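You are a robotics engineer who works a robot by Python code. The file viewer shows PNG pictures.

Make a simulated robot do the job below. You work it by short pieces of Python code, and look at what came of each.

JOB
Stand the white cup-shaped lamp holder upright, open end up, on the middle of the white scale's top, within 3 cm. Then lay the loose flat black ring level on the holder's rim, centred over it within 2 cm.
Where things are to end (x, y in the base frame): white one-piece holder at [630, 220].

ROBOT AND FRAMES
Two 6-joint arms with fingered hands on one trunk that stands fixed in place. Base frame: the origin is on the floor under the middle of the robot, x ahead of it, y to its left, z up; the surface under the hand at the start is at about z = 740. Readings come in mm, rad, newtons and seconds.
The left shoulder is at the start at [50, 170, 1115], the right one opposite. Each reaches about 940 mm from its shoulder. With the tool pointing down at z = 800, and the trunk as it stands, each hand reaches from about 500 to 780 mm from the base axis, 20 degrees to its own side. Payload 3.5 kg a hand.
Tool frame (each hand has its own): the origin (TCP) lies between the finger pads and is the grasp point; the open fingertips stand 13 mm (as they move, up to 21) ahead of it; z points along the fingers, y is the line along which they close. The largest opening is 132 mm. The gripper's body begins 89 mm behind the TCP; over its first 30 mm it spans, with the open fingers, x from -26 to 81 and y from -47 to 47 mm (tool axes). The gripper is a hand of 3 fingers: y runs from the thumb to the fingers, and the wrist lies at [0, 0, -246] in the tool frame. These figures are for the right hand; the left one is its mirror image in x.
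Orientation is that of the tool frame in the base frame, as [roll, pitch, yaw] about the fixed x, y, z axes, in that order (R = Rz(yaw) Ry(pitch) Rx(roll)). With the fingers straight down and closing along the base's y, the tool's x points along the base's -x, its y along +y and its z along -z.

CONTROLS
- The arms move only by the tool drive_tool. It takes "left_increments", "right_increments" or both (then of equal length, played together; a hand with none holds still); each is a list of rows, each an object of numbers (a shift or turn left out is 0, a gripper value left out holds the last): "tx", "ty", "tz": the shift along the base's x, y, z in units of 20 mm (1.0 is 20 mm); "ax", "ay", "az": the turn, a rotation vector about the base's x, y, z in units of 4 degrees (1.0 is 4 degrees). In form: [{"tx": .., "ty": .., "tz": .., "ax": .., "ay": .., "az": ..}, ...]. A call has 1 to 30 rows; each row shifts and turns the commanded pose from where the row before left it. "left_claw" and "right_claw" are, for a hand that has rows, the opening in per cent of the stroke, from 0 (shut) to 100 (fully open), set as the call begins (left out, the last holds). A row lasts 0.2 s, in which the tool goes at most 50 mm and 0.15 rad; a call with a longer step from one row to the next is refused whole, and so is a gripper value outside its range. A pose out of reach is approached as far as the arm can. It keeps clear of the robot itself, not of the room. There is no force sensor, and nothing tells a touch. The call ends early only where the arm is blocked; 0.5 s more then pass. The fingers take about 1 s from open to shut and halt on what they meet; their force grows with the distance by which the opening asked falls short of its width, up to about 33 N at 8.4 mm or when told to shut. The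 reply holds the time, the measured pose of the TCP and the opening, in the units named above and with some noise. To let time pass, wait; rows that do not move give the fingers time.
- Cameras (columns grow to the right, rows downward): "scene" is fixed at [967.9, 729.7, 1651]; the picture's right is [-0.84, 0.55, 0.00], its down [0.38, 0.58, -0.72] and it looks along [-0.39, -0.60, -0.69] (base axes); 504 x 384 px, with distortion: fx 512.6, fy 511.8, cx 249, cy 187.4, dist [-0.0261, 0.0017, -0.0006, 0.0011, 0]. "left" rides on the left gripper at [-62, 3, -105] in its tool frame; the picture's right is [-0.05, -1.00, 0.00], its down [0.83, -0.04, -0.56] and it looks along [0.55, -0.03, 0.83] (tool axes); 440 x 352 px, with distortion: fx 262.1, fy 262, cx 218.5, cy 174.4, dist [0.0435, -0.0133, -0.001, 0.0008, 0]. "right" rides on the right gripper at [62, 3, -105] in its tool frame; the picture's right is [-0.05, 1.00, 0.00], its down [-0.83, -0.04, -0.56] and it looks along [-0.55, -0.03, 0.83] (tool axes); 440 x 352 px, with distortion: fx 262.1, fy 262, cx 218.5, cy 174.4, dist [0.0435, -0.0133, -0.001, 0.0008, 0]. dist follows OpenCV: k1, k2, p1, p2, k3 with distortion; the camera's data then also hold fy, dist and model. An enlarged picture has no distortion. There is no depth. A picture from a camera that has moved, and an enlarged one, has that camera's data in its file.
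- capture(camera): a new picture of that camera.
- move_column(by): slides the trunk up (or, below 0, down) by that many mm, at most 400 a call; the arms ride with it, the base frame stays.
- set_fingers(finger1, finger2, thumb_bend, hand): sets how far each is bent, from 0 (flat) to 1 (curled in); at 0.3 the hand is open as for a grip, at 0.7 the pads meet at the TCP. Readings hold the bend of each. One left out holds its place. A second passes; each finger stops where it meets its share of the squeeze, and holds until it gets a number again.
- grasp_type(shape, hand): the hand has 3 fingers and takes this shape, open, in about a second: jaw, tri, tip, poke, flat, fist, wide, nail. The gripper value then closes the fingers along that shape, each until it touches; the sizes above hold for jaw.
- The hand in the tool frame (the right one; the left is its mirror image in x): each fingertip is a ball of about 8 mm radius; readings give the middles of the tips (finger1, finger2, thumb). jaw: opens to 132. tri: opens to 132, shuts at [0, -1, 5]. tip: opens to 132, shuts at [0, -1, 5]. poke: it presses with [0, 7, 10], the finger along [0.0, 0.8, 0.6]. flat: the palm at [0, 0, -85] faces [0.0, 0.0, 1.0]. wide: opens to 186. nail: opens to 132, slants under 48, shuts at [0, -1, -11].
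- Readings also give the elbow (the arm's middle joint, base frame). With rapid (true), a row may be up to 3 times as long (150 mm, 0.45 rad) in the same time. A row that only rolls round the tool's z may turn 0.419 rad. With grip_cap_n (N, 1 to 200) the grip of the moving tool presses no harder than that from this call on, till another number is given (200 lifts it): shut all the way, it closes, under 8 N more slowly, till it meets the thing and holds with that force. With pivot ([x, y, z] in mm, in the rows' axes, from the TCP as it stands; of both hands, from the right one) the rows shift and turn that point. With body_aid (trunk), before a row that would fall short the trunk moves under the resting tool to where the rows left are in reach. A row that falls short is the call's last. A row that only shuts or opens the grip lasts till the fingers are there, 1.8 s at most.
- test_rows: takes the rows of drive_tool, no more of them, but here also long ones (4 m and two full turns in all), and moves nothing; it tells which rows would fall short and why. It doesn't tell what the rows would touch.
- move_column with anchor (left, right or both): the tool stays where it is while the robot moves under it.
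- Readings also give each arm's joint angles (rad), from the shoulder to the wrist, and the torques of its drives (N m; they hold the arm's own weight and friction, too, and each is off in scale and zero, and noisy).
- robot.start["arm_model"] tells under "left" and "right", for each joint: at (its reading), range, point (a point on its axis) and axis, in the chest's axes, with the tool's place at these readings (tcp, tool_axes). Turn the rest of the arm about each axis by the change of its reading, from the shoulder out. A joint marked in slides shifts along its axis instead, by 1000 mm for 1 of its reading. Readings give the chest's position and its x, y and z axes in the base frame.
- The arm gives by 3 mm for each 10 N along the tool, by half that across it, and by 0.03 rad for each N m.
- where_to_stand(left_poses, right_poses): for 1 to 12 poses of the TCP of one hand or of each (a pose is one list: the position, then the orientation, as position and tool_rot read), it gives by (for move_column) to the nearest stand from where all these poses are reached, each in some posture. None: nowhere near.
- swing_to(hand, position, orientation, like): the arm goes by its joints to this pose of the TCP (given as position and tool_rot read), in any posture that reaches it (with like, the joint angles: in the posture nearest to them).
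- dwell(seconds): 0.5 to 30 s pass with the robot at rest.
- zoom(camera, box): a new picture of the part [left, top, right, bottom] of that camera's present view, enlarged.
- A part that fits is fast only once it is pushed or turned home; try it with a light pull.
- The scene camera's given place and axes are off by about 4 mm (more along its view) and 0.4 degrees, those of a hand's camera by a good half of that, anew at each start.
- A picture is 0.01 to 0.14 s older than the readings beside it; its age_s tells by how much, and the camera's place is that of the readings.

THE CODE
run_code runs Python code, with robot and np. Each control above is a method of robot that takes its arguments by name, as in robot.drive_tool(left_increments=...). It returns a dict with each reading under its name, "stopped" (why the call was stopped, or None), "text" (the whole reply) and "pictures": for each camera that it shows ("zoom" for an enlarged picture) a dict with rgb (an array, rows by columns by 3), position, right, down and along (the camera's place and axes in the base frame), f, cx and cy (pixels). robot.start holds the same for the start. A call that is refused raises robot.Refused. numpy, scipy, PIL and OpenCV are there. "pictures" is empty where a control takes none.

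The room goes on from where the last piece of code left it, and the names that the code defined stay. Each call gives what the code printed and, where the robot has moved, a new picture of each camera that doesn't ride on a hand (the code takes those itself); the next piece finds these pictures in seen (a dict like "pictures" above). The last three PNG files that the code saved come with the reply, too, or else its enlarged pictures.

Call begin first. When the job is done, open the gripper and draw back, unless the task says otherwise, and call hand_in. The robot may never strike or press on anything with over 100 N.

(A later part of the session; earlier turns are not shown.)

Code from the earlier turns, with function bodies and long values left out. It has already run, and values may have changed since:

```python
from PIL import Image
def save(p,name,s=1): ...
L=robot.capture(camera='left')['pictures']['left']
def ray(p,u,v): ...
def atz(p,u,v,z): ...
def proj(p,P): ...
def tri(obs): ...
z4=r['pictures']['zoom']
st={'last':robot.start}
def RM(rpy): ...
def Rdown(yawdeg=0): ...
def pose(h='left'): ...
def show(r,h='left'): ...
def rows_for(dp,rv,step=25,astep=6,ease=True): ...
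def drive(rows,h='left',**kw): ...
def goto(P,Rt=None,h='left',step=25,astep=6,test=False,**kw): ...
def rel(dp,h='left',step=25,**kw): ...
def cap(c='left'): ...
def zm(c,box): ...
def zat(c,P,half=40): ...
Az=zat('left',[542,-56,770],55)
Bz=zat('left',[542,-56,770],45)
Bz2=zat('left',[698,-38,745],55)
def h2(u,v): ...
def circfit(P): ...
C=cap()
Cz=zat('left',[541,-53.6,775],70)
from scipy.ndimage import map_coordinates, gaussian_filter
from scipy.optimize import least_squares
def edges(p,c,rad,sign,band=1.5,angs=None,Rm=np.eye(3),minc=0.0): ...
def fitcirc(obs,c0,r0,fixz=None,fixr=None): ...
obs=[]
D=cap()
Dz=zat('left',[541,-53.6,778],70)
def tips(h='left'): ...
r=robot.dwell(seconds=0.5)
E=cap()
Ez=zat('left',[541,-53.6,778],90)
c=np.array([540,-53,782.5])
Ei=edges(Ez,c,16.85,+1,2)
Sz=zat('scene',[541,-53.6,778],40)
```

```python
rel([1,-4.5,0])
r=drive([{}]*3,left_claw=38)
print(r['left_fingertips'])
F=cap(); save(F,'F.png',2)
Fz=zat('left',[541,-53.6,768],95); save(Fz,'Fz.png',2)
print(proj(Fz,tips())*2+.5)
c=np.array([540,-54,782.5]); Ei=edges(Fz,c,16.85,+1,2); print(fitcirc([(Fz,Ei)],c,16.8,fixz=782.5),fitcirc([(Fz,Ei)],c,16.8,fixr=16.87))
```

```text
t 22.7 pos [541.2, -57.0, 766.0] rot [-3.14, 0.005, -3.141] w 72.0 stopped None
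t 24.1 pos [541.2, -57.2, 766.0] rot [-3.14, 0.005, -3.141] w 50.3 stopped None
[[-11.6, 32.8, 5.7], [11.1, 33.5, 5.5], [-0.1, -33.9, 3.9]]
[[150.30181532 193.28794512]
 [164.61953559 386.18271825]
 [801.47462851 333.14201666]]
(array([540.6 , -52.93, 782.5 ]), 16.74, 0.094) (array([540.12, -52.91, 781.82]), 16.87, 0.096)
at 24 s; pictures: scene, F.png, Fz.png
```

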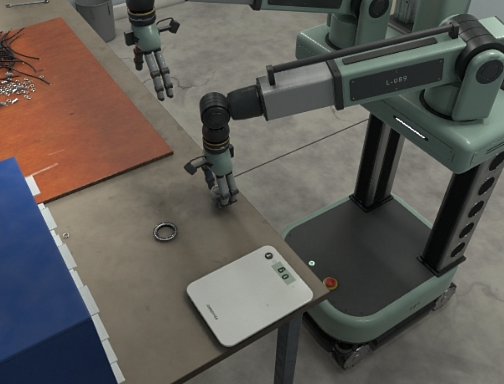

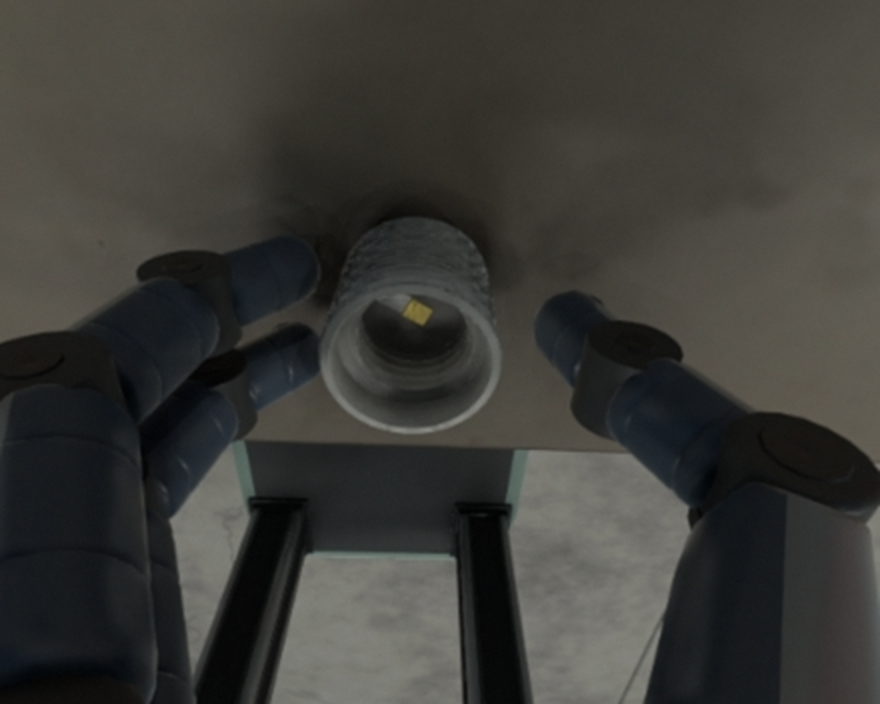

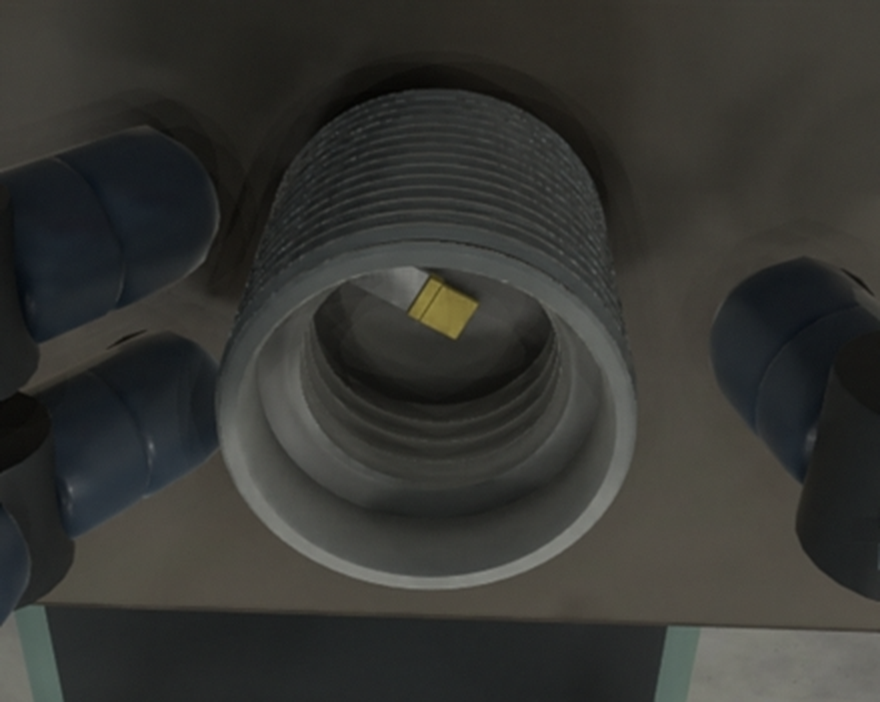

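```python
rel([0.5,2,0.5])
r=drive([{}]*2,left_claw=0,grip_cap_n=7)
r=robot.dwell(seconds=1); st['last']=r; show(r)
print(r['left_fingertips'])
G=cap(); save(G,'G.png',2)
Gz=zat('left',[541,-53.6,768],95); save(Gz,'Gz.png',2)
print(proj(Gz,tips())*2+.5)
c=np.array([540,-54,782.5]); Ei=edges(Gz,c,16.85,+1,2); print(fitcirc([(Gz,Ei)],c,16.8,fixz=782.5),fitcirc([(Gz,Ei)],c,16.8,fixr=16.87))
Sz=zat('scene',[541,-53.6,778],40); save(Sz,'Sz.png',2)
```

```text
t 24.8 pos [542.9, -55.8, 767.1] rot [-3.14, 0.005, -3.141] w 50.3 stopped None
t 26.6 pos [543.0, -55.6, 767.0] rot [-3.14, 0.005, -3.141] w 32.3 stopped None
t 27.6 pos [543.1, -55.6, 767.1] rot [-3.139, 0.006, -3.141] w 31.2 stopped None
[[-11.9, 22.3, 6.0], [11.6, 23.3, 5.2], [0.0, -25.3, 4.5]]
[[240.30661047 184.58038229]
 [240.51561107 388.80998682]
 [703.77378154 320.1747328 ]]
(array([539.45, -53.72, 782.5 ]), 17.09, 0.069) (array([540.27, -53.71, 783.66]), 16.87, 0.07)
at 28 s; pictures: scene, G.png, Gz.png, Sz.png
```

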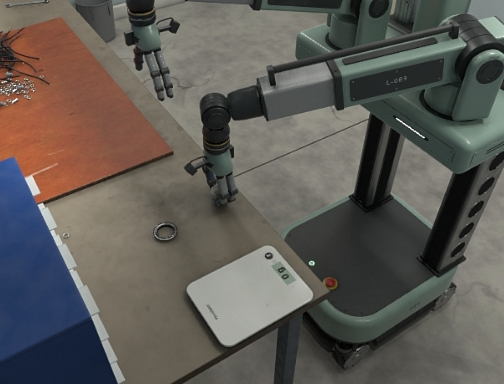

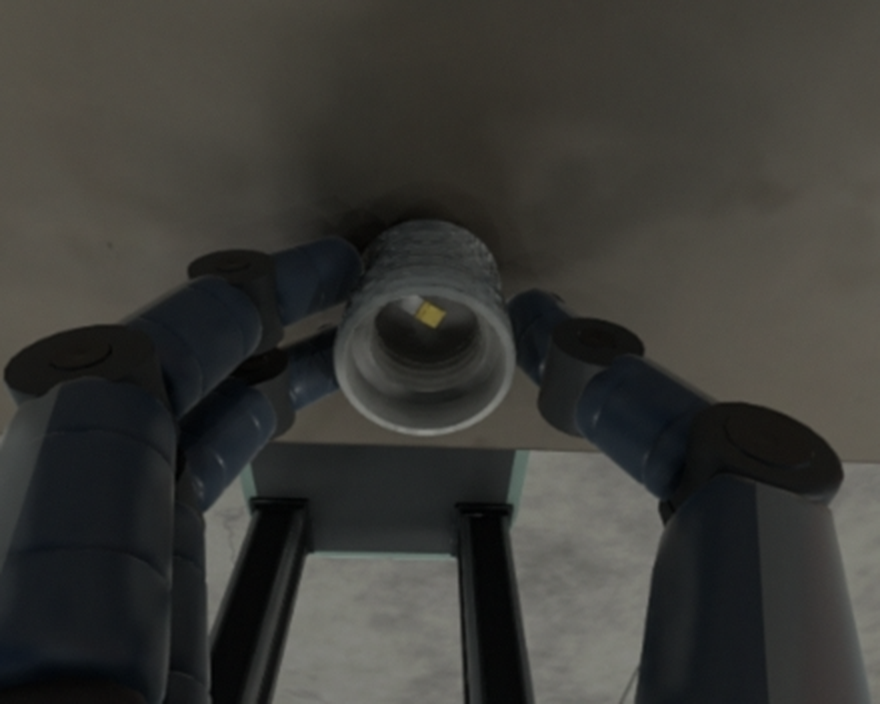

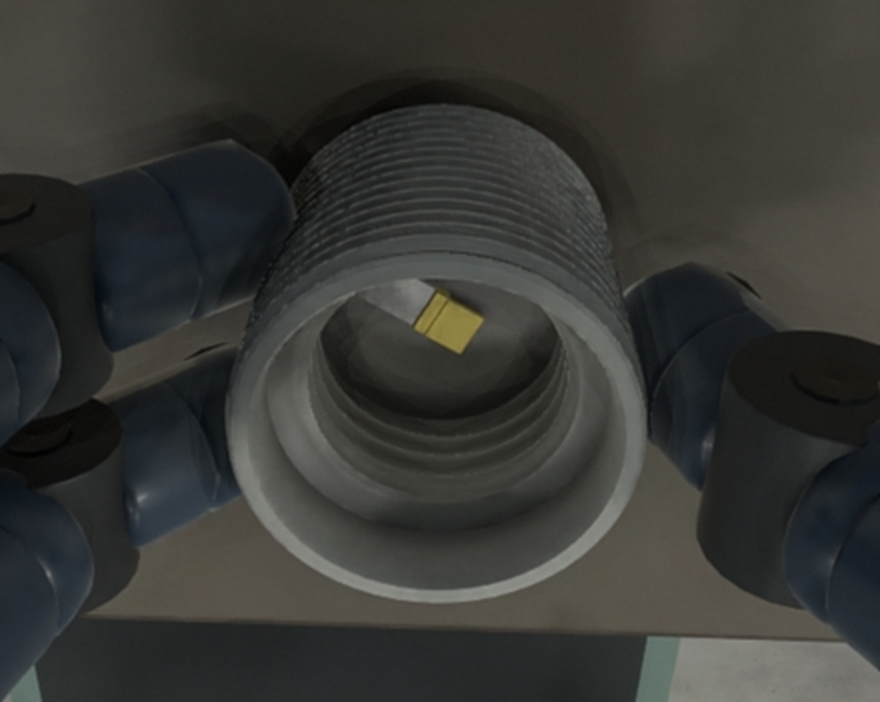

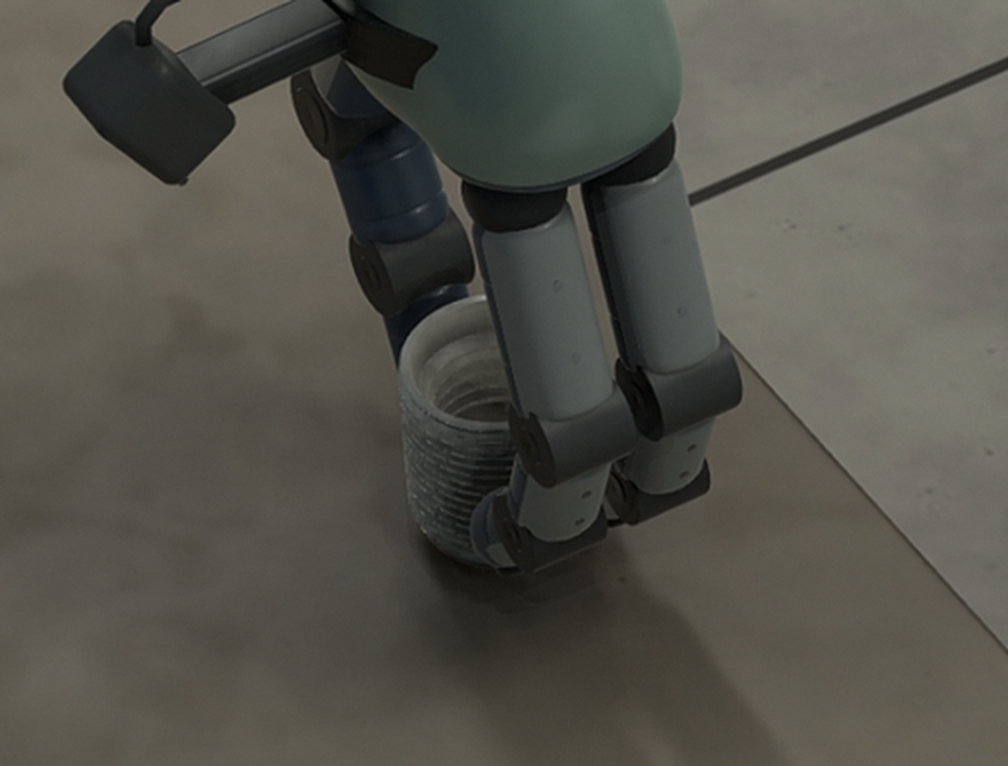

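```python
pg,Rg=pose()
rel([0,0,20],step=8)
rel([0,0,60],step=20)
H=cap(); save(H,'H.png',2)
print('spot on scale',tri([(L,*h2(431,105)),(z4,*h2(577,440))]))
print('disp corner',tri([(L,*h2(454,215)),(z4,*h2(693,324))]),tri([(L,*h2(549,220)),(z4,*h2(598,209))]))
Sz=zat('scene',pose()[0],40); save(Sz,'Sz.png',2)
```

```text
t 28.9 pos [542.4, -56.1, 788.5] rot [-3.14, 0.006, -3.141] w 31.5 stopped None
t 30.3 pos [542.3, -56.2, 847.6] rot [-3.142, 0.007, 3.141] w 31.4 stopped None
spot on scale (array([618.4079759 , 267.70777308, 762.89835904]), [1.930629253489206, 1.9306292534890477])
disp corner (array([557.66283232, 251.33249386, 764.81666296]), [1.430723119705877, 1.4307231197058916]) (array([558.17290678, 193.01801337, 767.67967957]), [1.354843583951073, 1.3548435839509136])
at 30 s; pictures: scene, H.png, Sz.png
```

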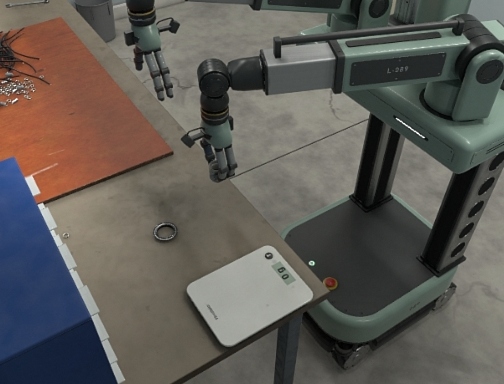

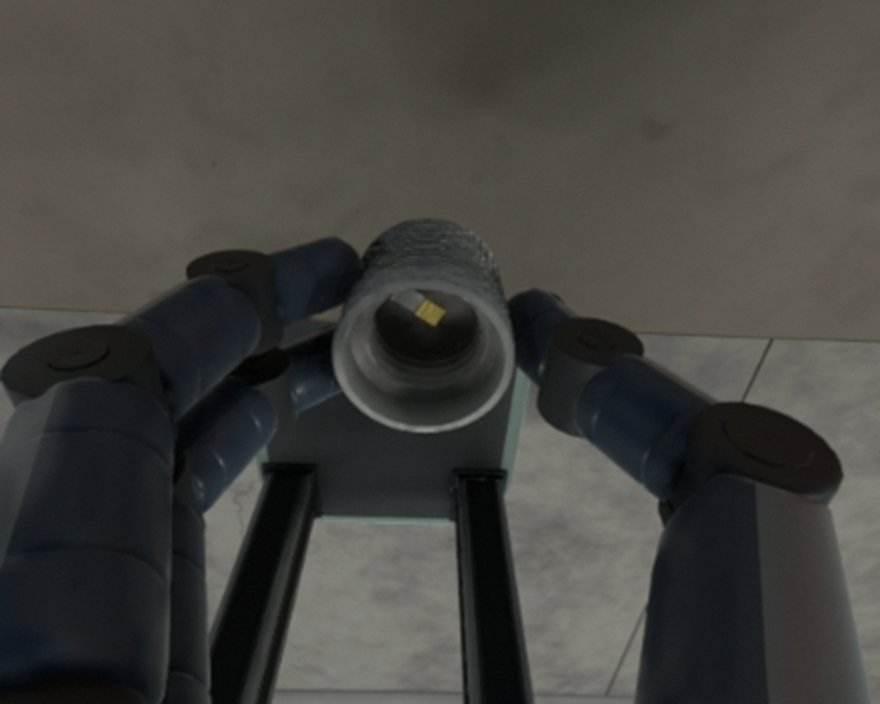

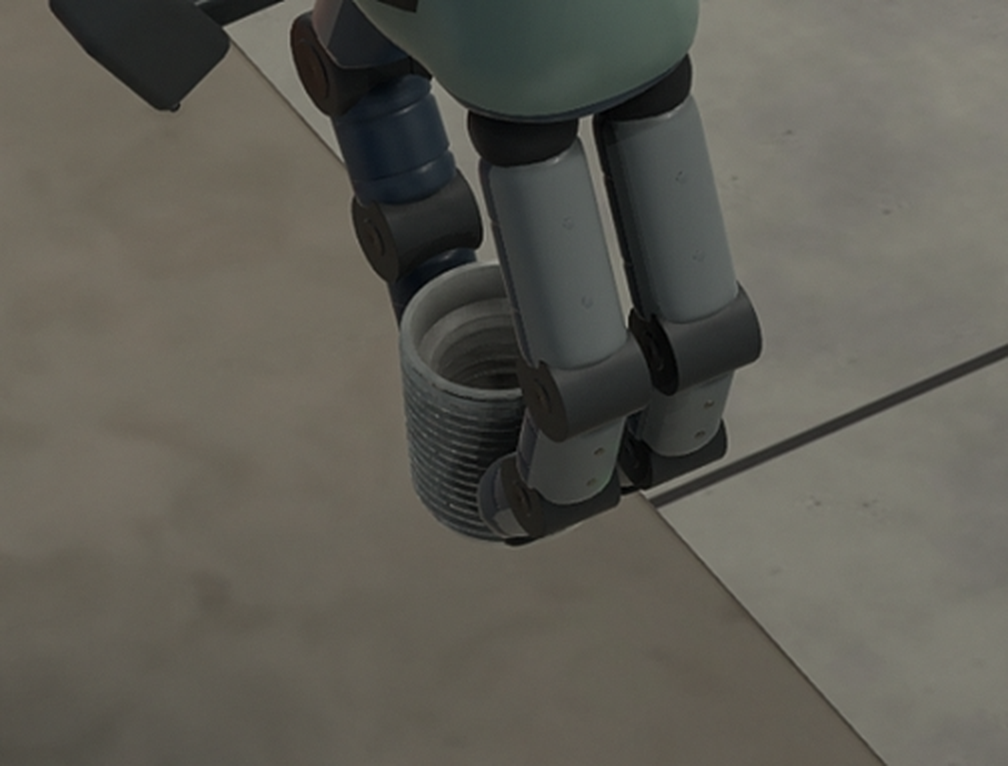

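```python
goto([632,219,848],None,step=25)
I=cap(); save(I,'I.png',2)
goto([632,219,812],None,step=12)
J=cap(); save(J,'J.png',2)
Sz=zat('scene',[600,220,770],65); save(Sz,'Sz.png',2)
```

```text
t 33.4 pos [634.4, 220.8, 849.8] rot [-3.137, 0.005, 3.14] w 31.4 stopped None
t 34.8 pos [630.9, 218.0, 810.1] rot [-3.137, 0.005, 3.14] w 30.6 stopped None
at 35 s; pictures: scene, I.png, J.png, Sz.png
```

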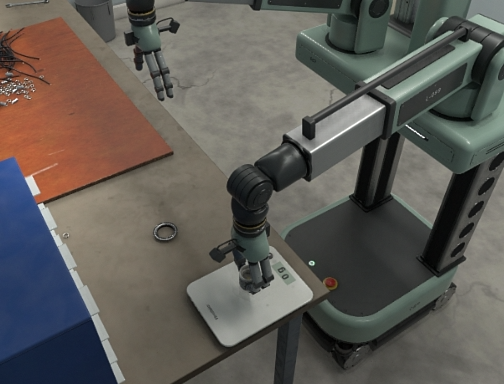

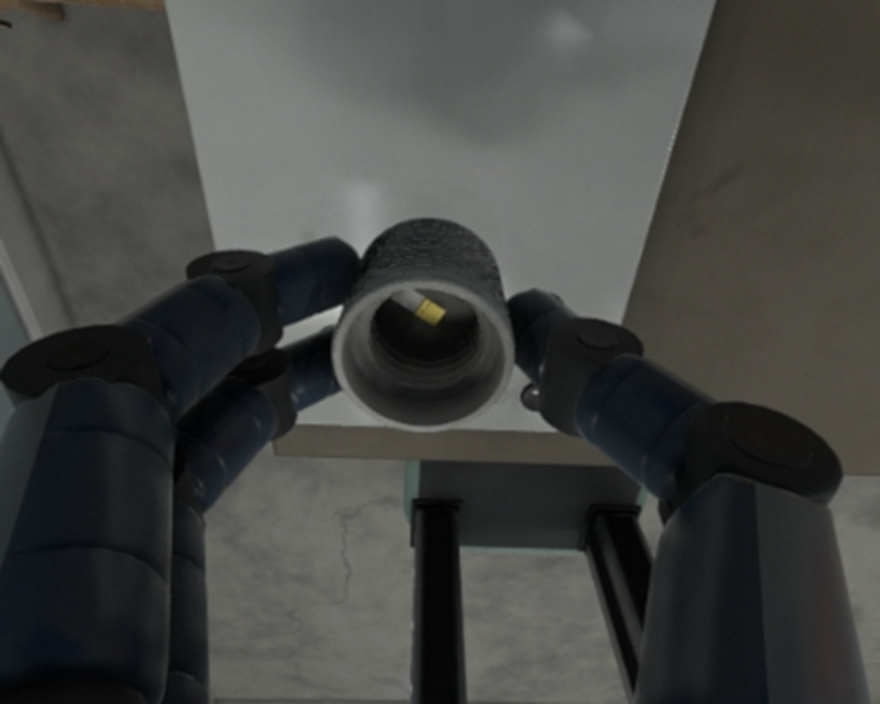

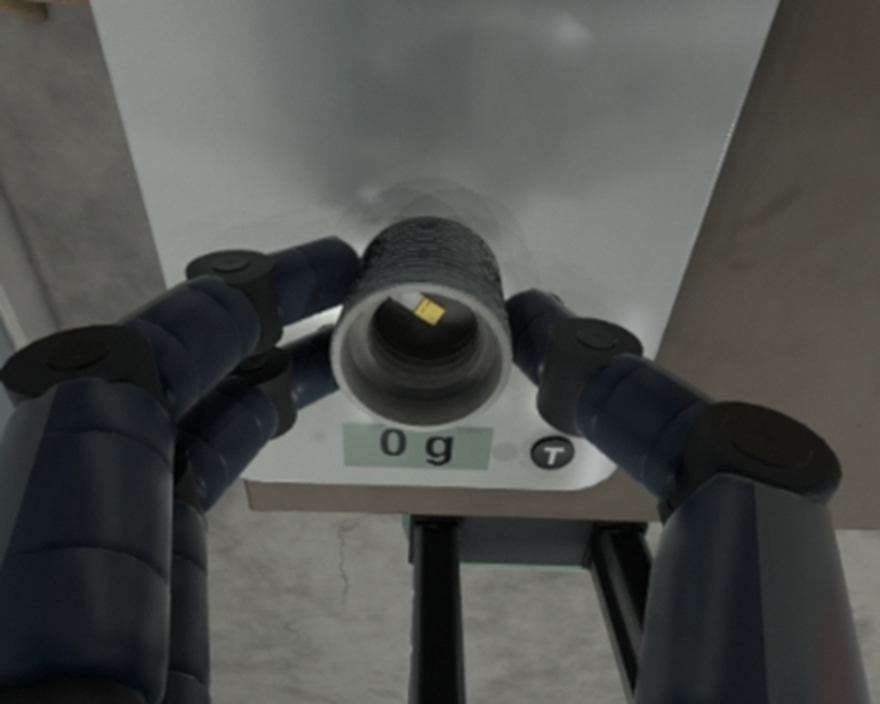

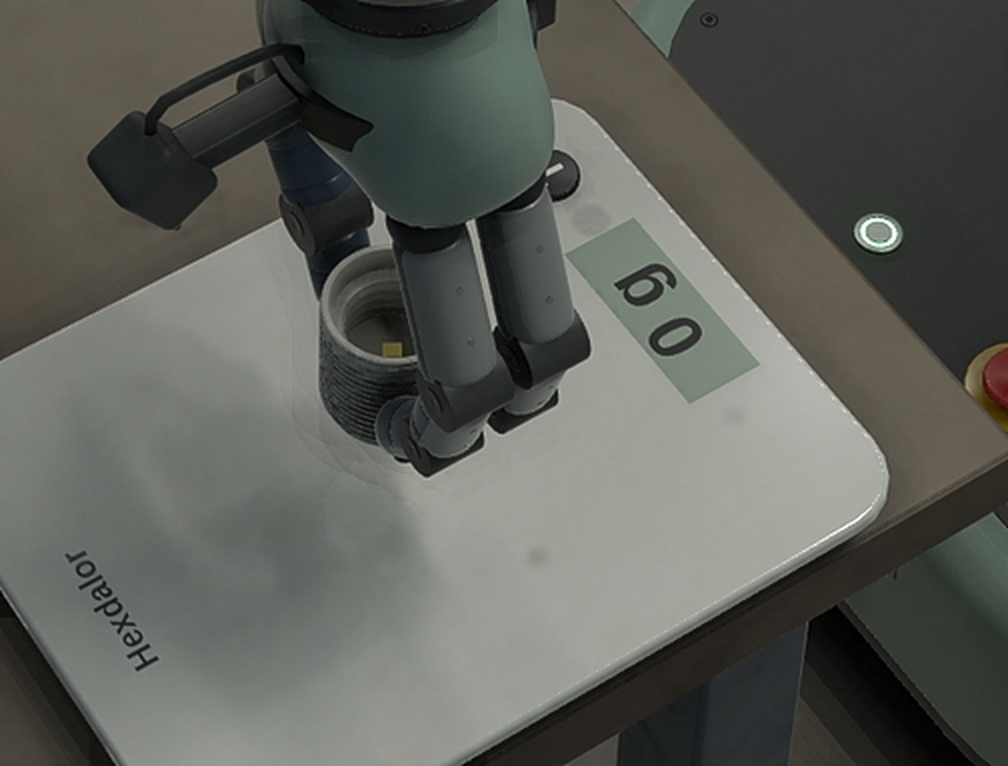

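```python
for a,b in [((454,215),(342,423)),((549,220),(494,428)),((452,251),(344,466)),((545,255),(489,470)),((584,238),(552,453))]:
    print(tri([(L,*h2(*a)),(J,*h2(*b))]))
def fit3d(p,Es,rads,c0,n0=(0,0)):
    def f(x):
        c=x[:3]; n=np.array([x[3],x[4],1.]); n/=np.linalg.norm(n); res=[]
        for E,r in zip(Es,rads):
            for u,v in E:
                o,d=ray(p,u,v); P=o+d*((c-o)@n)/(d@n); res.append(np.linalg.norm(P-c)-r)
        return np.array(res)
    s=least_squares(f,[*c0,*n0],loss='soft_l1',f_scale=0.1)
    return s.x[:3].round(2),np.degrees(np.arctan(s.x[3:])).round(2),round(float(np.median(abs(s.fun))),3)
for p,c in ((Fz,[540.12,-52.91,781.82]),(Gz,[540.27,-53.71,783.66])):
    print('ref',fit3d(p,[edges(p,c,16.87,+1,1.2)],[16.87],c))
Jz=zat('left',pose()[0],95); save(Jz,'Jz.png',2)
c=atz(Jz,*proj(Jz,atz(J,*h2(421,350),823))[0],823)
for k in range(2):
    c,t,e=fit3d(Jz,[edges(Jz,c,16.87,+1,2.0 if k==0 else 1.2)],[16.87],c); print(c,t,e, c-pose()[0])
```

```text
(array([554.92207849, 251.26524269, 761.47978041]), [0.19200701349235288, 0.19200701349228363])
(array([554.27900771, 191.75966557, 760.4464578 ]), [0.16599924571483737, 0.16599924571486244])
(array([531.02396274, 251.23328765, 761.12258575]), [0.17522986458069628, 0.17522986458059217])
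(array([530.88351909, 190.77611651, 760.43446353]), [0.6219934270270413, 0.6219934270270733])
(array([544.32177916, 167.84130656, 762.63724474]), [0.08712264479832131, 0.08712264479835714])
ref (array([540.41, -52.96, 782.16]), array([-0.13, -0.76]), 0.036)
ref (array([540.33, -53.7 , 783.67]), array([ 0.24, -0.4 ]), 0.053)
[635.08 221.96 827.25] [-3.33 -0.7 ] 0.243 [ 4.18  3.96 17.15]
[635.94 221.85 827.63] [-1.65  0.56] 0.283 [ 5.04  3.85 17.53]
at 35 s; pictures: Jz.png
```

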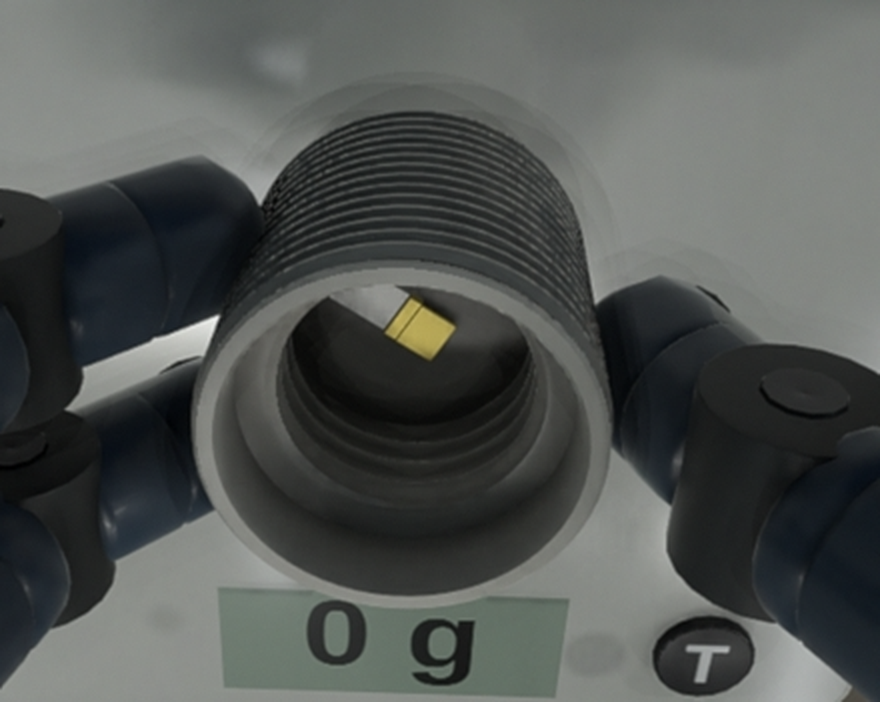

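```python
c=pose()[0]+[-2,2.5,16]
for k in range(2):
    c,t,e=fit3d(Jz,[edges(Jz,c,16.87,+1,1.5 if k==0 else 1.0)],[16.87],c); print(c,t,e, c-pose()[0])
rel([0,0,-17],step=6)
def look_scale():
    return zm('scene',[235,245,305,298])
Sz=look_scale(); save(Sz,'Sz.png',2)
K=cap(); save(K,'K.png',2)
```

```text
[629.26 221.7  826.3 ] [-0.68  1.39] 0.048 [-1.64  3.7  16.2 ]
[629.37 221.74 826.29] [-0.15  1.7 ] 0.016 [-1.53  3.74 16.19]
t 36.1 pos [628.6, 218.5, 793.9] rot [-3.137, 0.005, 3.14] w 30.8 stopped None
at 36 s; pictures: scene, Sz.png, K.png
```

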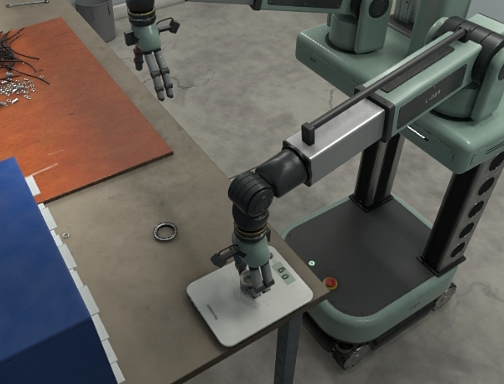

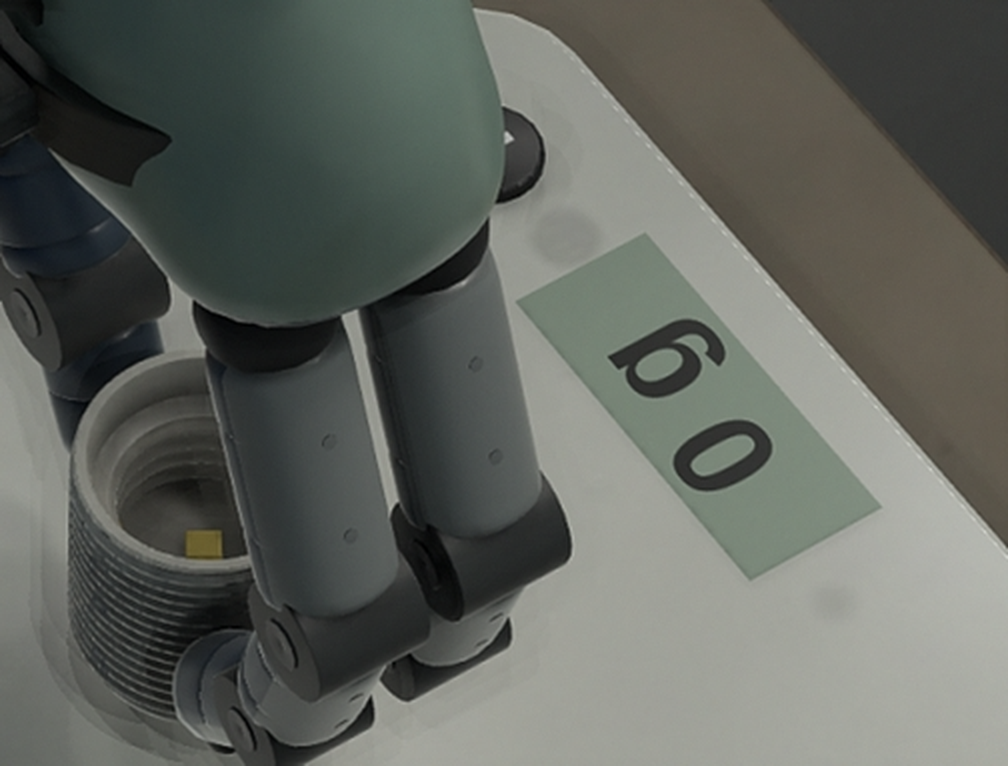

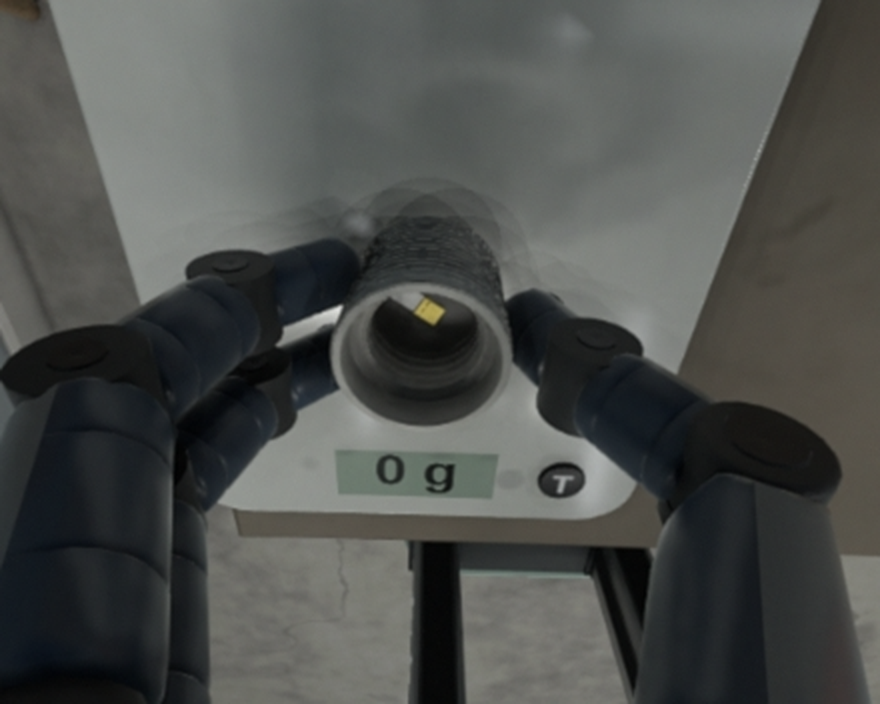

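```python
def disp():
    p=zm('scene',[262,252,302,292]); return np.rot90(p['rgb'],1)
ims=[]
for dz in (-3,-1.5,-1.5):
    rel([0.3,0,dz]); r=robot.dwell(seconds=0.5); st['last']=r; show(r); ims.append(disp())
Image.fromarray(np.hstack(ims)).save('d.png')
K=cap(); save(K,'K.png',2)
```

```text
t 36.6 pos [629.4, 219.2, 789.6] rot [-3.137, 0.005, 3.14] w 30.8 stopped None
t 37.1 pos [629.3, 219.2, 789.6] rot [-3.137, 0.005, 3.14] w 30.8 stopped None
t 37.7 pos [630.7, 217.7, 789.8] rot [-3.137, 0.005, 3.14] w 30.8 stopped None
t 38.2 pos [630.8, 217.6, 789.7] rot [-3.137, 0.005, 3.14] w 30.8 stopped None
t 39.1 pos [630.0, 216.2, 787.4] rot [-3.137, 0.005, 3.14] w 30.8 stopped None
t 39.6 pos [630.0, 216.1, 787.2] rot [-3.137, 0.005, 3.14] w 30.8 stopped None
at 40 s; pictures: scene, d.png, K.png
```

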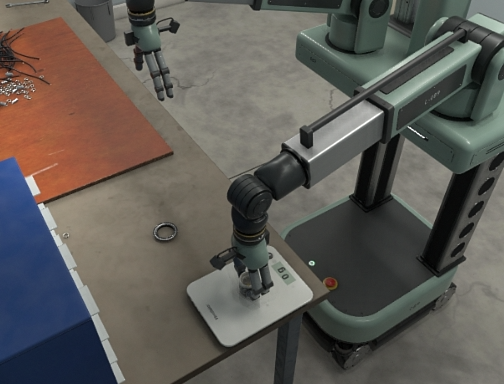

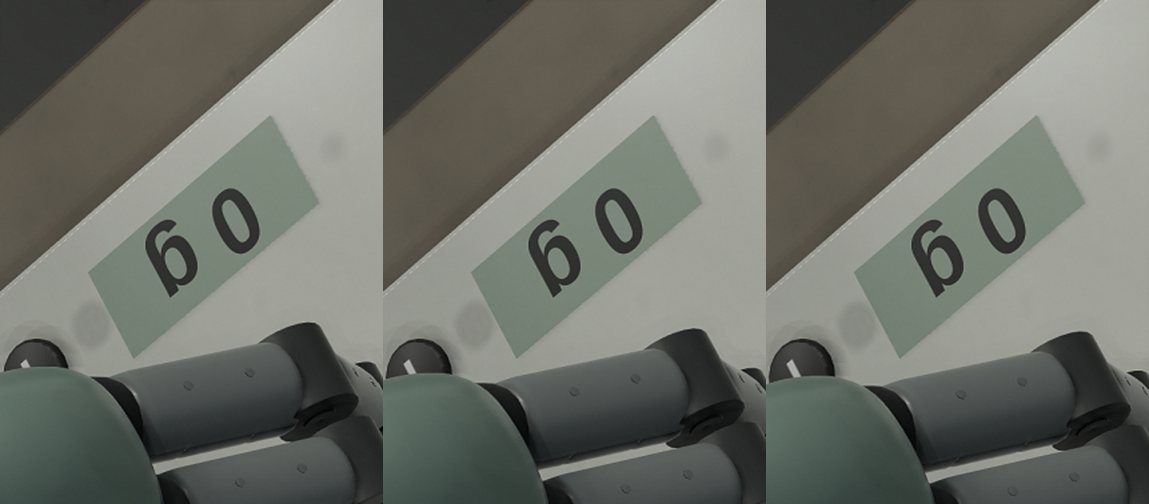

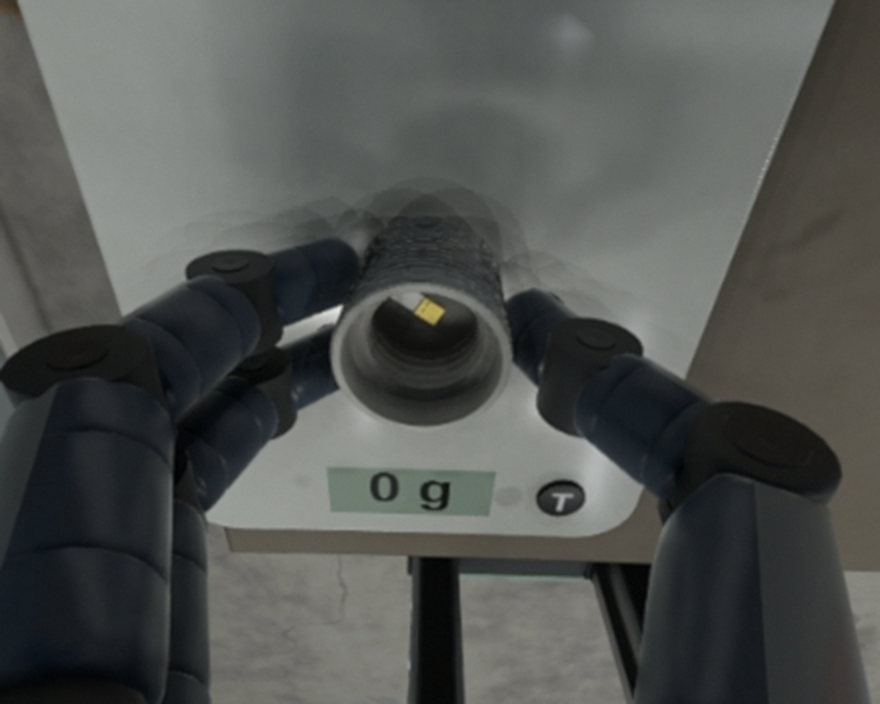

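```python
rel([0,0,-1.5]); r=robot.dwell(seconds=0.7); st['last']=r; show(r)
K=cap(); save(K,'K.png',2)
```

```text
t 40.3 pos [630.5, 216.3, 784.4] rot [-3.137, 0.005, 3.14] w 30.8 stopped None
t 41.0 pos [630.6, 215.9, 784.3] rot [-3.139, 0.005, 3.14] w 30.8 stopped None
at 41 s; pictures: scene, K.png
```

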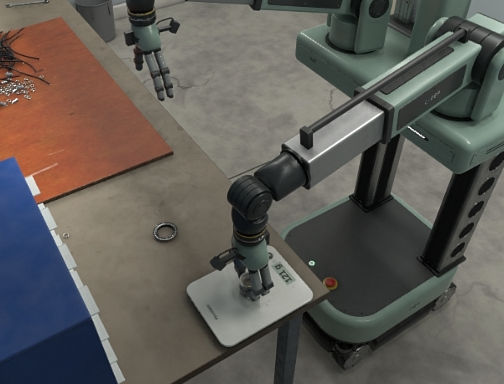

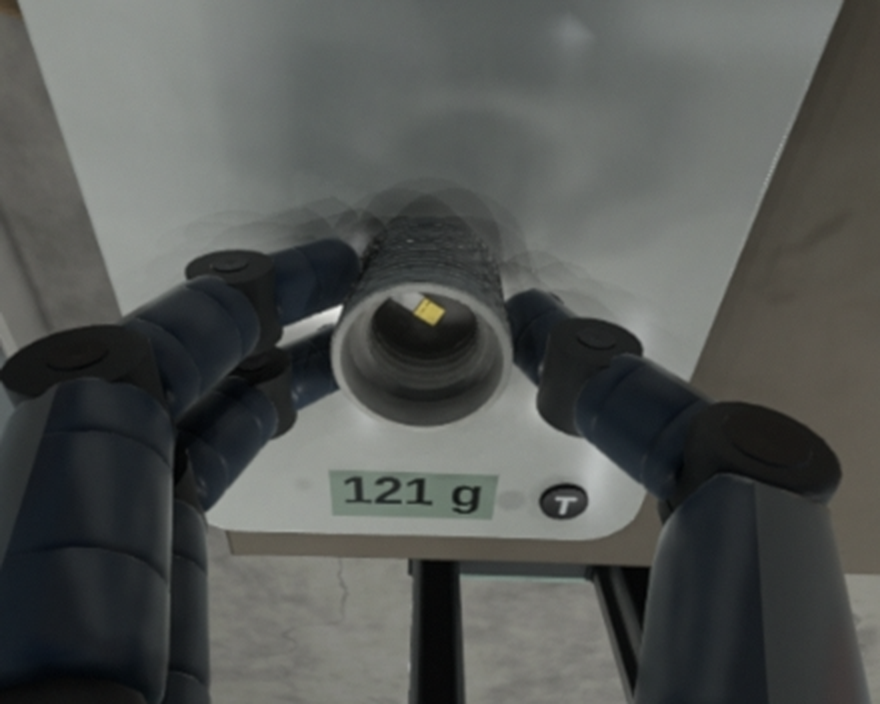

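```python
drive([{}]*3,left_claw=32)
drive([{}]*3,left_claw=60)
K0=cap(); save(K0,'K0.png',2)
K0z=zat('left',[629,220,795],95)
rel([0,0,50],step=12)
K1z=zat('left',[629,220,795],70); save(K1z,'K1z.png',2)
rel([0,0,30],step=15)
K=cap(); save(K,'K.png',2)
```

```text
t 42.4 pos [630.7, 215.9, 784.0] rot [-3.137, 0.005, 3.14] w 41.7 stopped None
t 43.6 pos [630.7, 215.9, 784.0] rot [-3.137, 0.005, 3.14] w 78.3 stopped None
t 45.5 pos [628.6, 217.1, 834.7] rot [-3.137, 0.005, 3.14] w 78.3 stopped None
t 46.5 pos [628.3, 217.8, 866.1] rot [-3.138, 0.008, -3.141] w 78.3 stopped None
at 47 s; pictures: scene, K0.png, K1z.png, K.png
```

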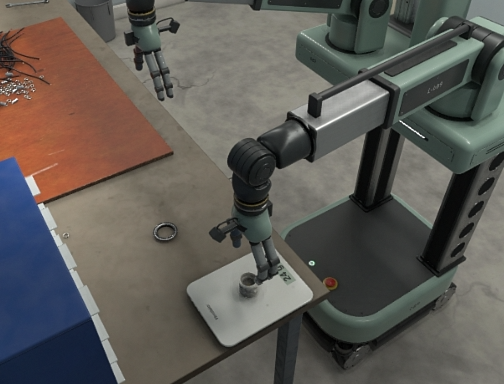

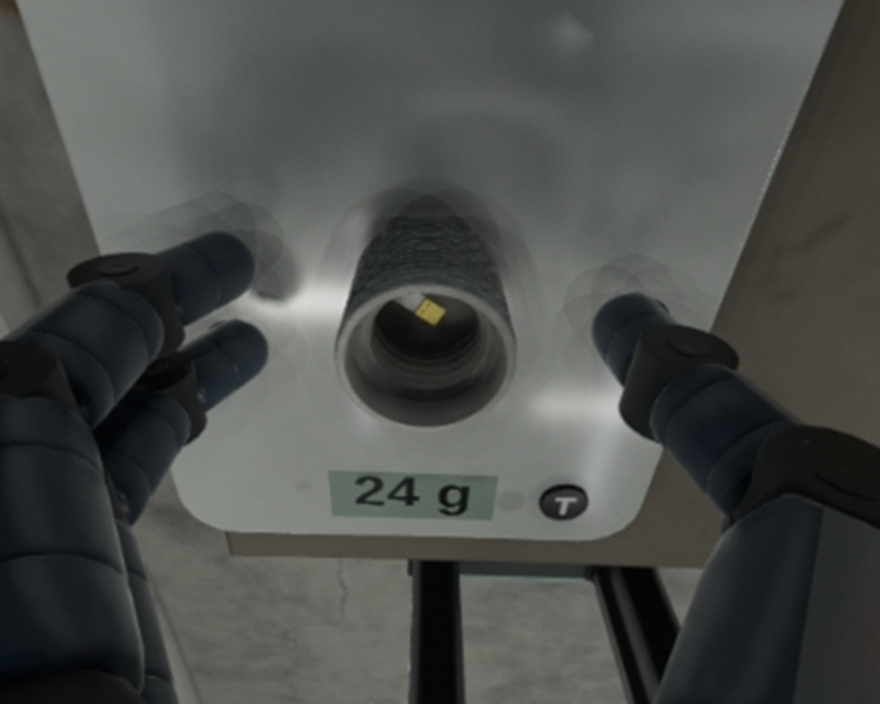

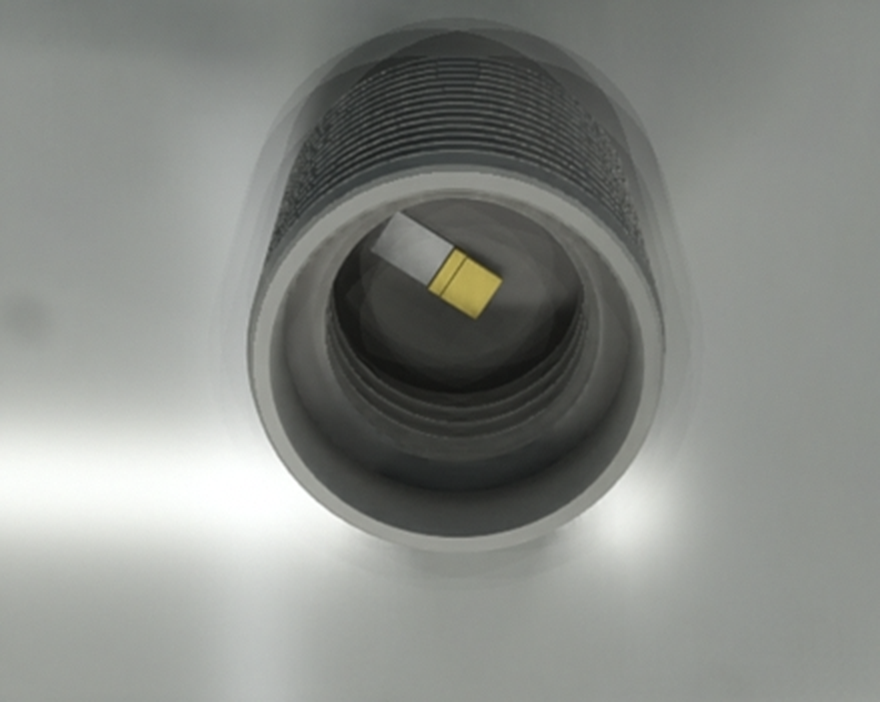

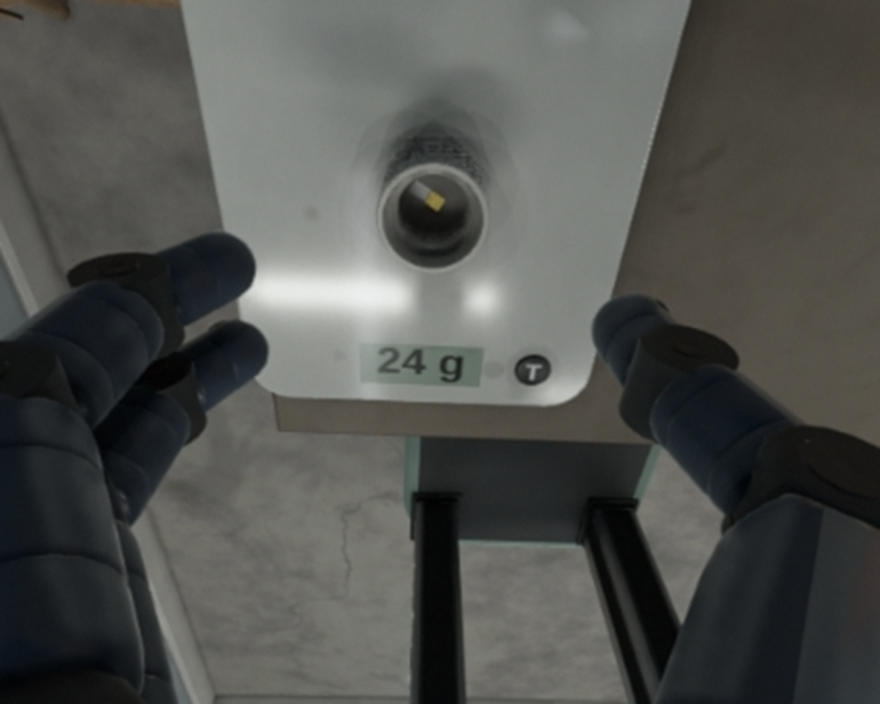

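```python
for p in (K0z,K1z):
    c=np.array([629,219,801.5])
    for k in range(3):
        c,t,e=fit3d(p,[edges(p,c,16.87,+1,1.8 if k<2 else 1.0)],[16.87],c)
    print(c,t,e)
goto([698,-32.5,860],Rdown(0),step=30,left_claw=70)
M1=zat('left',[698,-32.5,748],70); save(M1,'M1.png',2)
goto([698,-32.5,754],Rdown(0),test=True)
goto([698,-32.5,800],Rdown(0),step=15)
print(st['last']['left_joint angles'],st['last']['chest position'])
M2=zat('left',[698,-32.5,748],80)
def bright(p,name,g=0.5,s=2):
    im=np.clip((p['rgb']/255.)**g*255,0,255).astype(np.uint8); Image.fromarray(im).resize((im.shape[1]*s,im.shape[0]*s),Image.LANCZOS).save(name)
bright(M1,'M1.png'); bright(M2,'M2.png')
```

```text
[628.11 217.68 801.2 ] [-0.29  0.27] 0.027
[632.74 219.57 810.66] [-3.15  3.93] 0.318
t 49.2 pos [697.3, -33.5, 859.4] rot [-3.138, 0.0, -3.14] w 91.2 stopped None
every row is in reach
left fingertips at the last pose, as now bent (base frame): [[712.0, 22.0, 749.0], [688.0, 22.0, 748.0], [699.0, -87.0, 750.0]]
t 51.5 pos [698.8, -33.2, 800.1] rot [3.139, -0.008, 3.14] w 91.2 stopped None
[-0.302, 1.471, 0.0, 0.265, 0.0, -1.478, 1.874] [-0.1, -0.4, 1114.5]
at 51 s; pictures: scene, M1.png, M2.png
```

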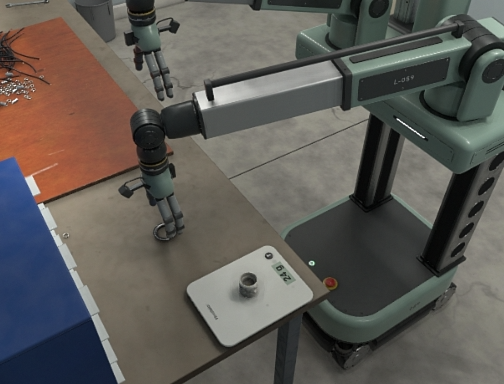

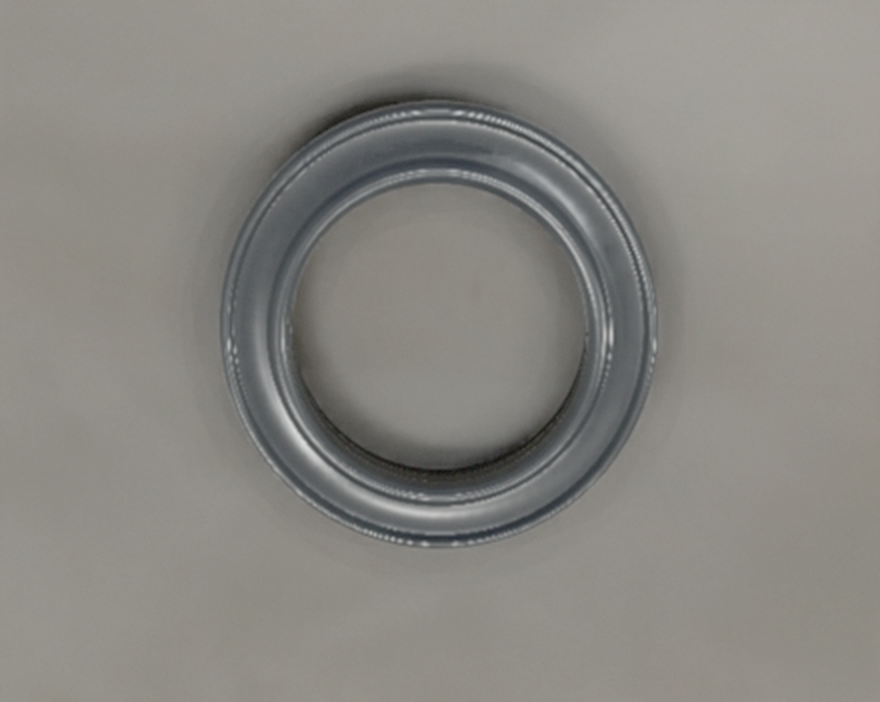

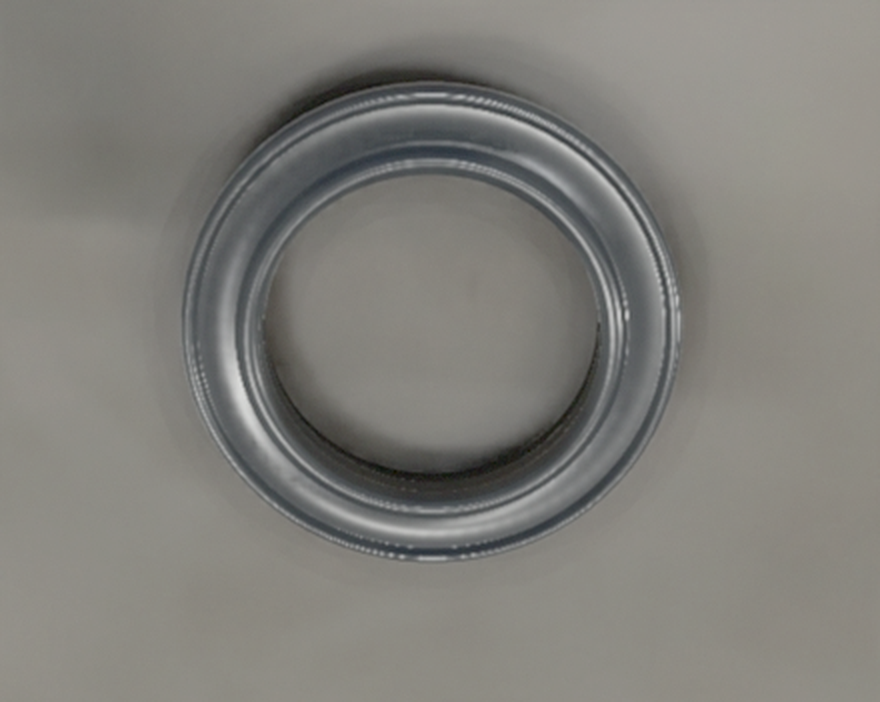

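```python
obs=[];obt=[];obb=[]
for p,cc in ((Bz2,(388,346)),(M1,(439,330)),(M2,(432,330))):
    c=atz(p,*h2(*cc),749)
    Eo=edges(p,c,28.2,+1,2.0); c1,r1,e1=fitcirc([(p,Eo)],c,28.2,fixz=749)
    Eo=edges(p,c1,r1,+1,.8); print('outer',fitcirc([(p,Eo)],c,28.2,fixz=749)); obs.append((p,Eo))
    Et=edges(p,c1,19.3,-1,1.5,angs=np.arange(-70,71,5)); obt.append((p,Et))
    cb=c1.copy(); cb[2]=740
    Eb=edges(p,cb,19.3,-1,1.5,angs=np.arange(110,251,5)); obb.append((p,Eb))
    print(' top',fitcirc([(p,Et)],c1,19.3,fixz=749),' bottom',fitcirc([(p,Eb)],cb,19.3,fixz=740))
print(fitcirc(obs,[698,-32.5,749],28.2)); print(fitcirc(obt,[698,-32.5,749],19.2)); print(fitcirc(obb,[698,-32.5,740],19.2))
```

```text
outer (array([697.7 , -32.35, 749.  ]), 27.37, 0.097)
 top (array([696.41, -32.74, 749.  ]), 20.98, 0.25)  bottom (array([697.7 , -31.94, 740.  ]), 19.78, 0.1)
outer (array([699.56, -31.87, 749.  ]), 27.8, 0.104)
 top (array([699.71, -31.91, 749.  ]), 20.25, 0.071)  bottom (array([698.77, -31.69, 740.  ]), 19.7, 0.155)
outer (array([698.99, -31.13, 749.  ]), 27.78, 0.087)
 top (array([699.05, -31.31, 749.  ]), 20.32, 0.116)  bottom (array([701.02, -31.13, 740.  ]), 21.35, 0.323)
(array([697.7 , -31.6 , 745.65]), 28.25, 0.506)
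(array([695.51, -31.7 , 740.8 ]), 21.66, 0.472)
(array([697.72, -31.58, 735.16]), 20.6, 0.426)
at 51 s; pictures: none, as the robot has not moved
```

```python
def blue(p):
    q=dict(p); a=gaussian_filter(p['rgb'].astype(float),(0.8,0.8,0))+3
    v=(a[...,2]-a[...,0])/a.mean(2); q['rgb']=np.repeat((v*300)[...,None],3,2); return q
obs=[];obt=[]
for p,cc in ((Bz2,(388,346)),(M1,(439,330)),(M2,(432,330))):
    c=atz(p,*h2(*cc),749); q=blue(p)
    Eo=edges(q,c,28.2,-1,2.0); c1,r1,e1=fitcirc([(p,Eo)],c,28.2,fixz=749)
    Eo=edges(q,c1,r1,-1,.8); print('outer',fitcirc([(p,Eo)],c,28.2,fixz=749)); obs.append((p,Eo))
    Et=edges(q,c1,19.3,+1,1.5,angs=np.arange(-80,81,5)); obt.append((p,Et))
    print(' top',fitcirc([(p,Et)],c1,19.3,fixz=749))
print(fitcirc(obs,[698,-32.5,749],28.2)); print(fitcirc(obt,[698,-32.5,749],19.2))
Rr=zat('right',[698,-32.5,748],40); bright(Rr,'Rr.png')
R=cap('right'); save(R,'R.png',2)
```

```text
outer (array([698.68, -32.32, 749.  ]), 28.06, 0.15)
 top (array([698.82, -32.25, 749.  ]), 18.93, 0.159)
outer (array([699.71, -31.83, 749.  ]), 27.77, 0.155)
 top (array([700.8 , -31.67, 749.  ]), 18.39, 0.507)
outer (array([699.17, -31.18, 749.  ]), 27.87, 0.213)
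 top (array([700.9 , -31.01, 749.  ]), 18.22, 0.524)
(array([698.04, -31.77, 745.69]), 28.44, 0.324)
(array([696.88, -31.58, 737.62]), 19.51, 0.419)
at 51 s; pictures: Rr.png, R.png
```

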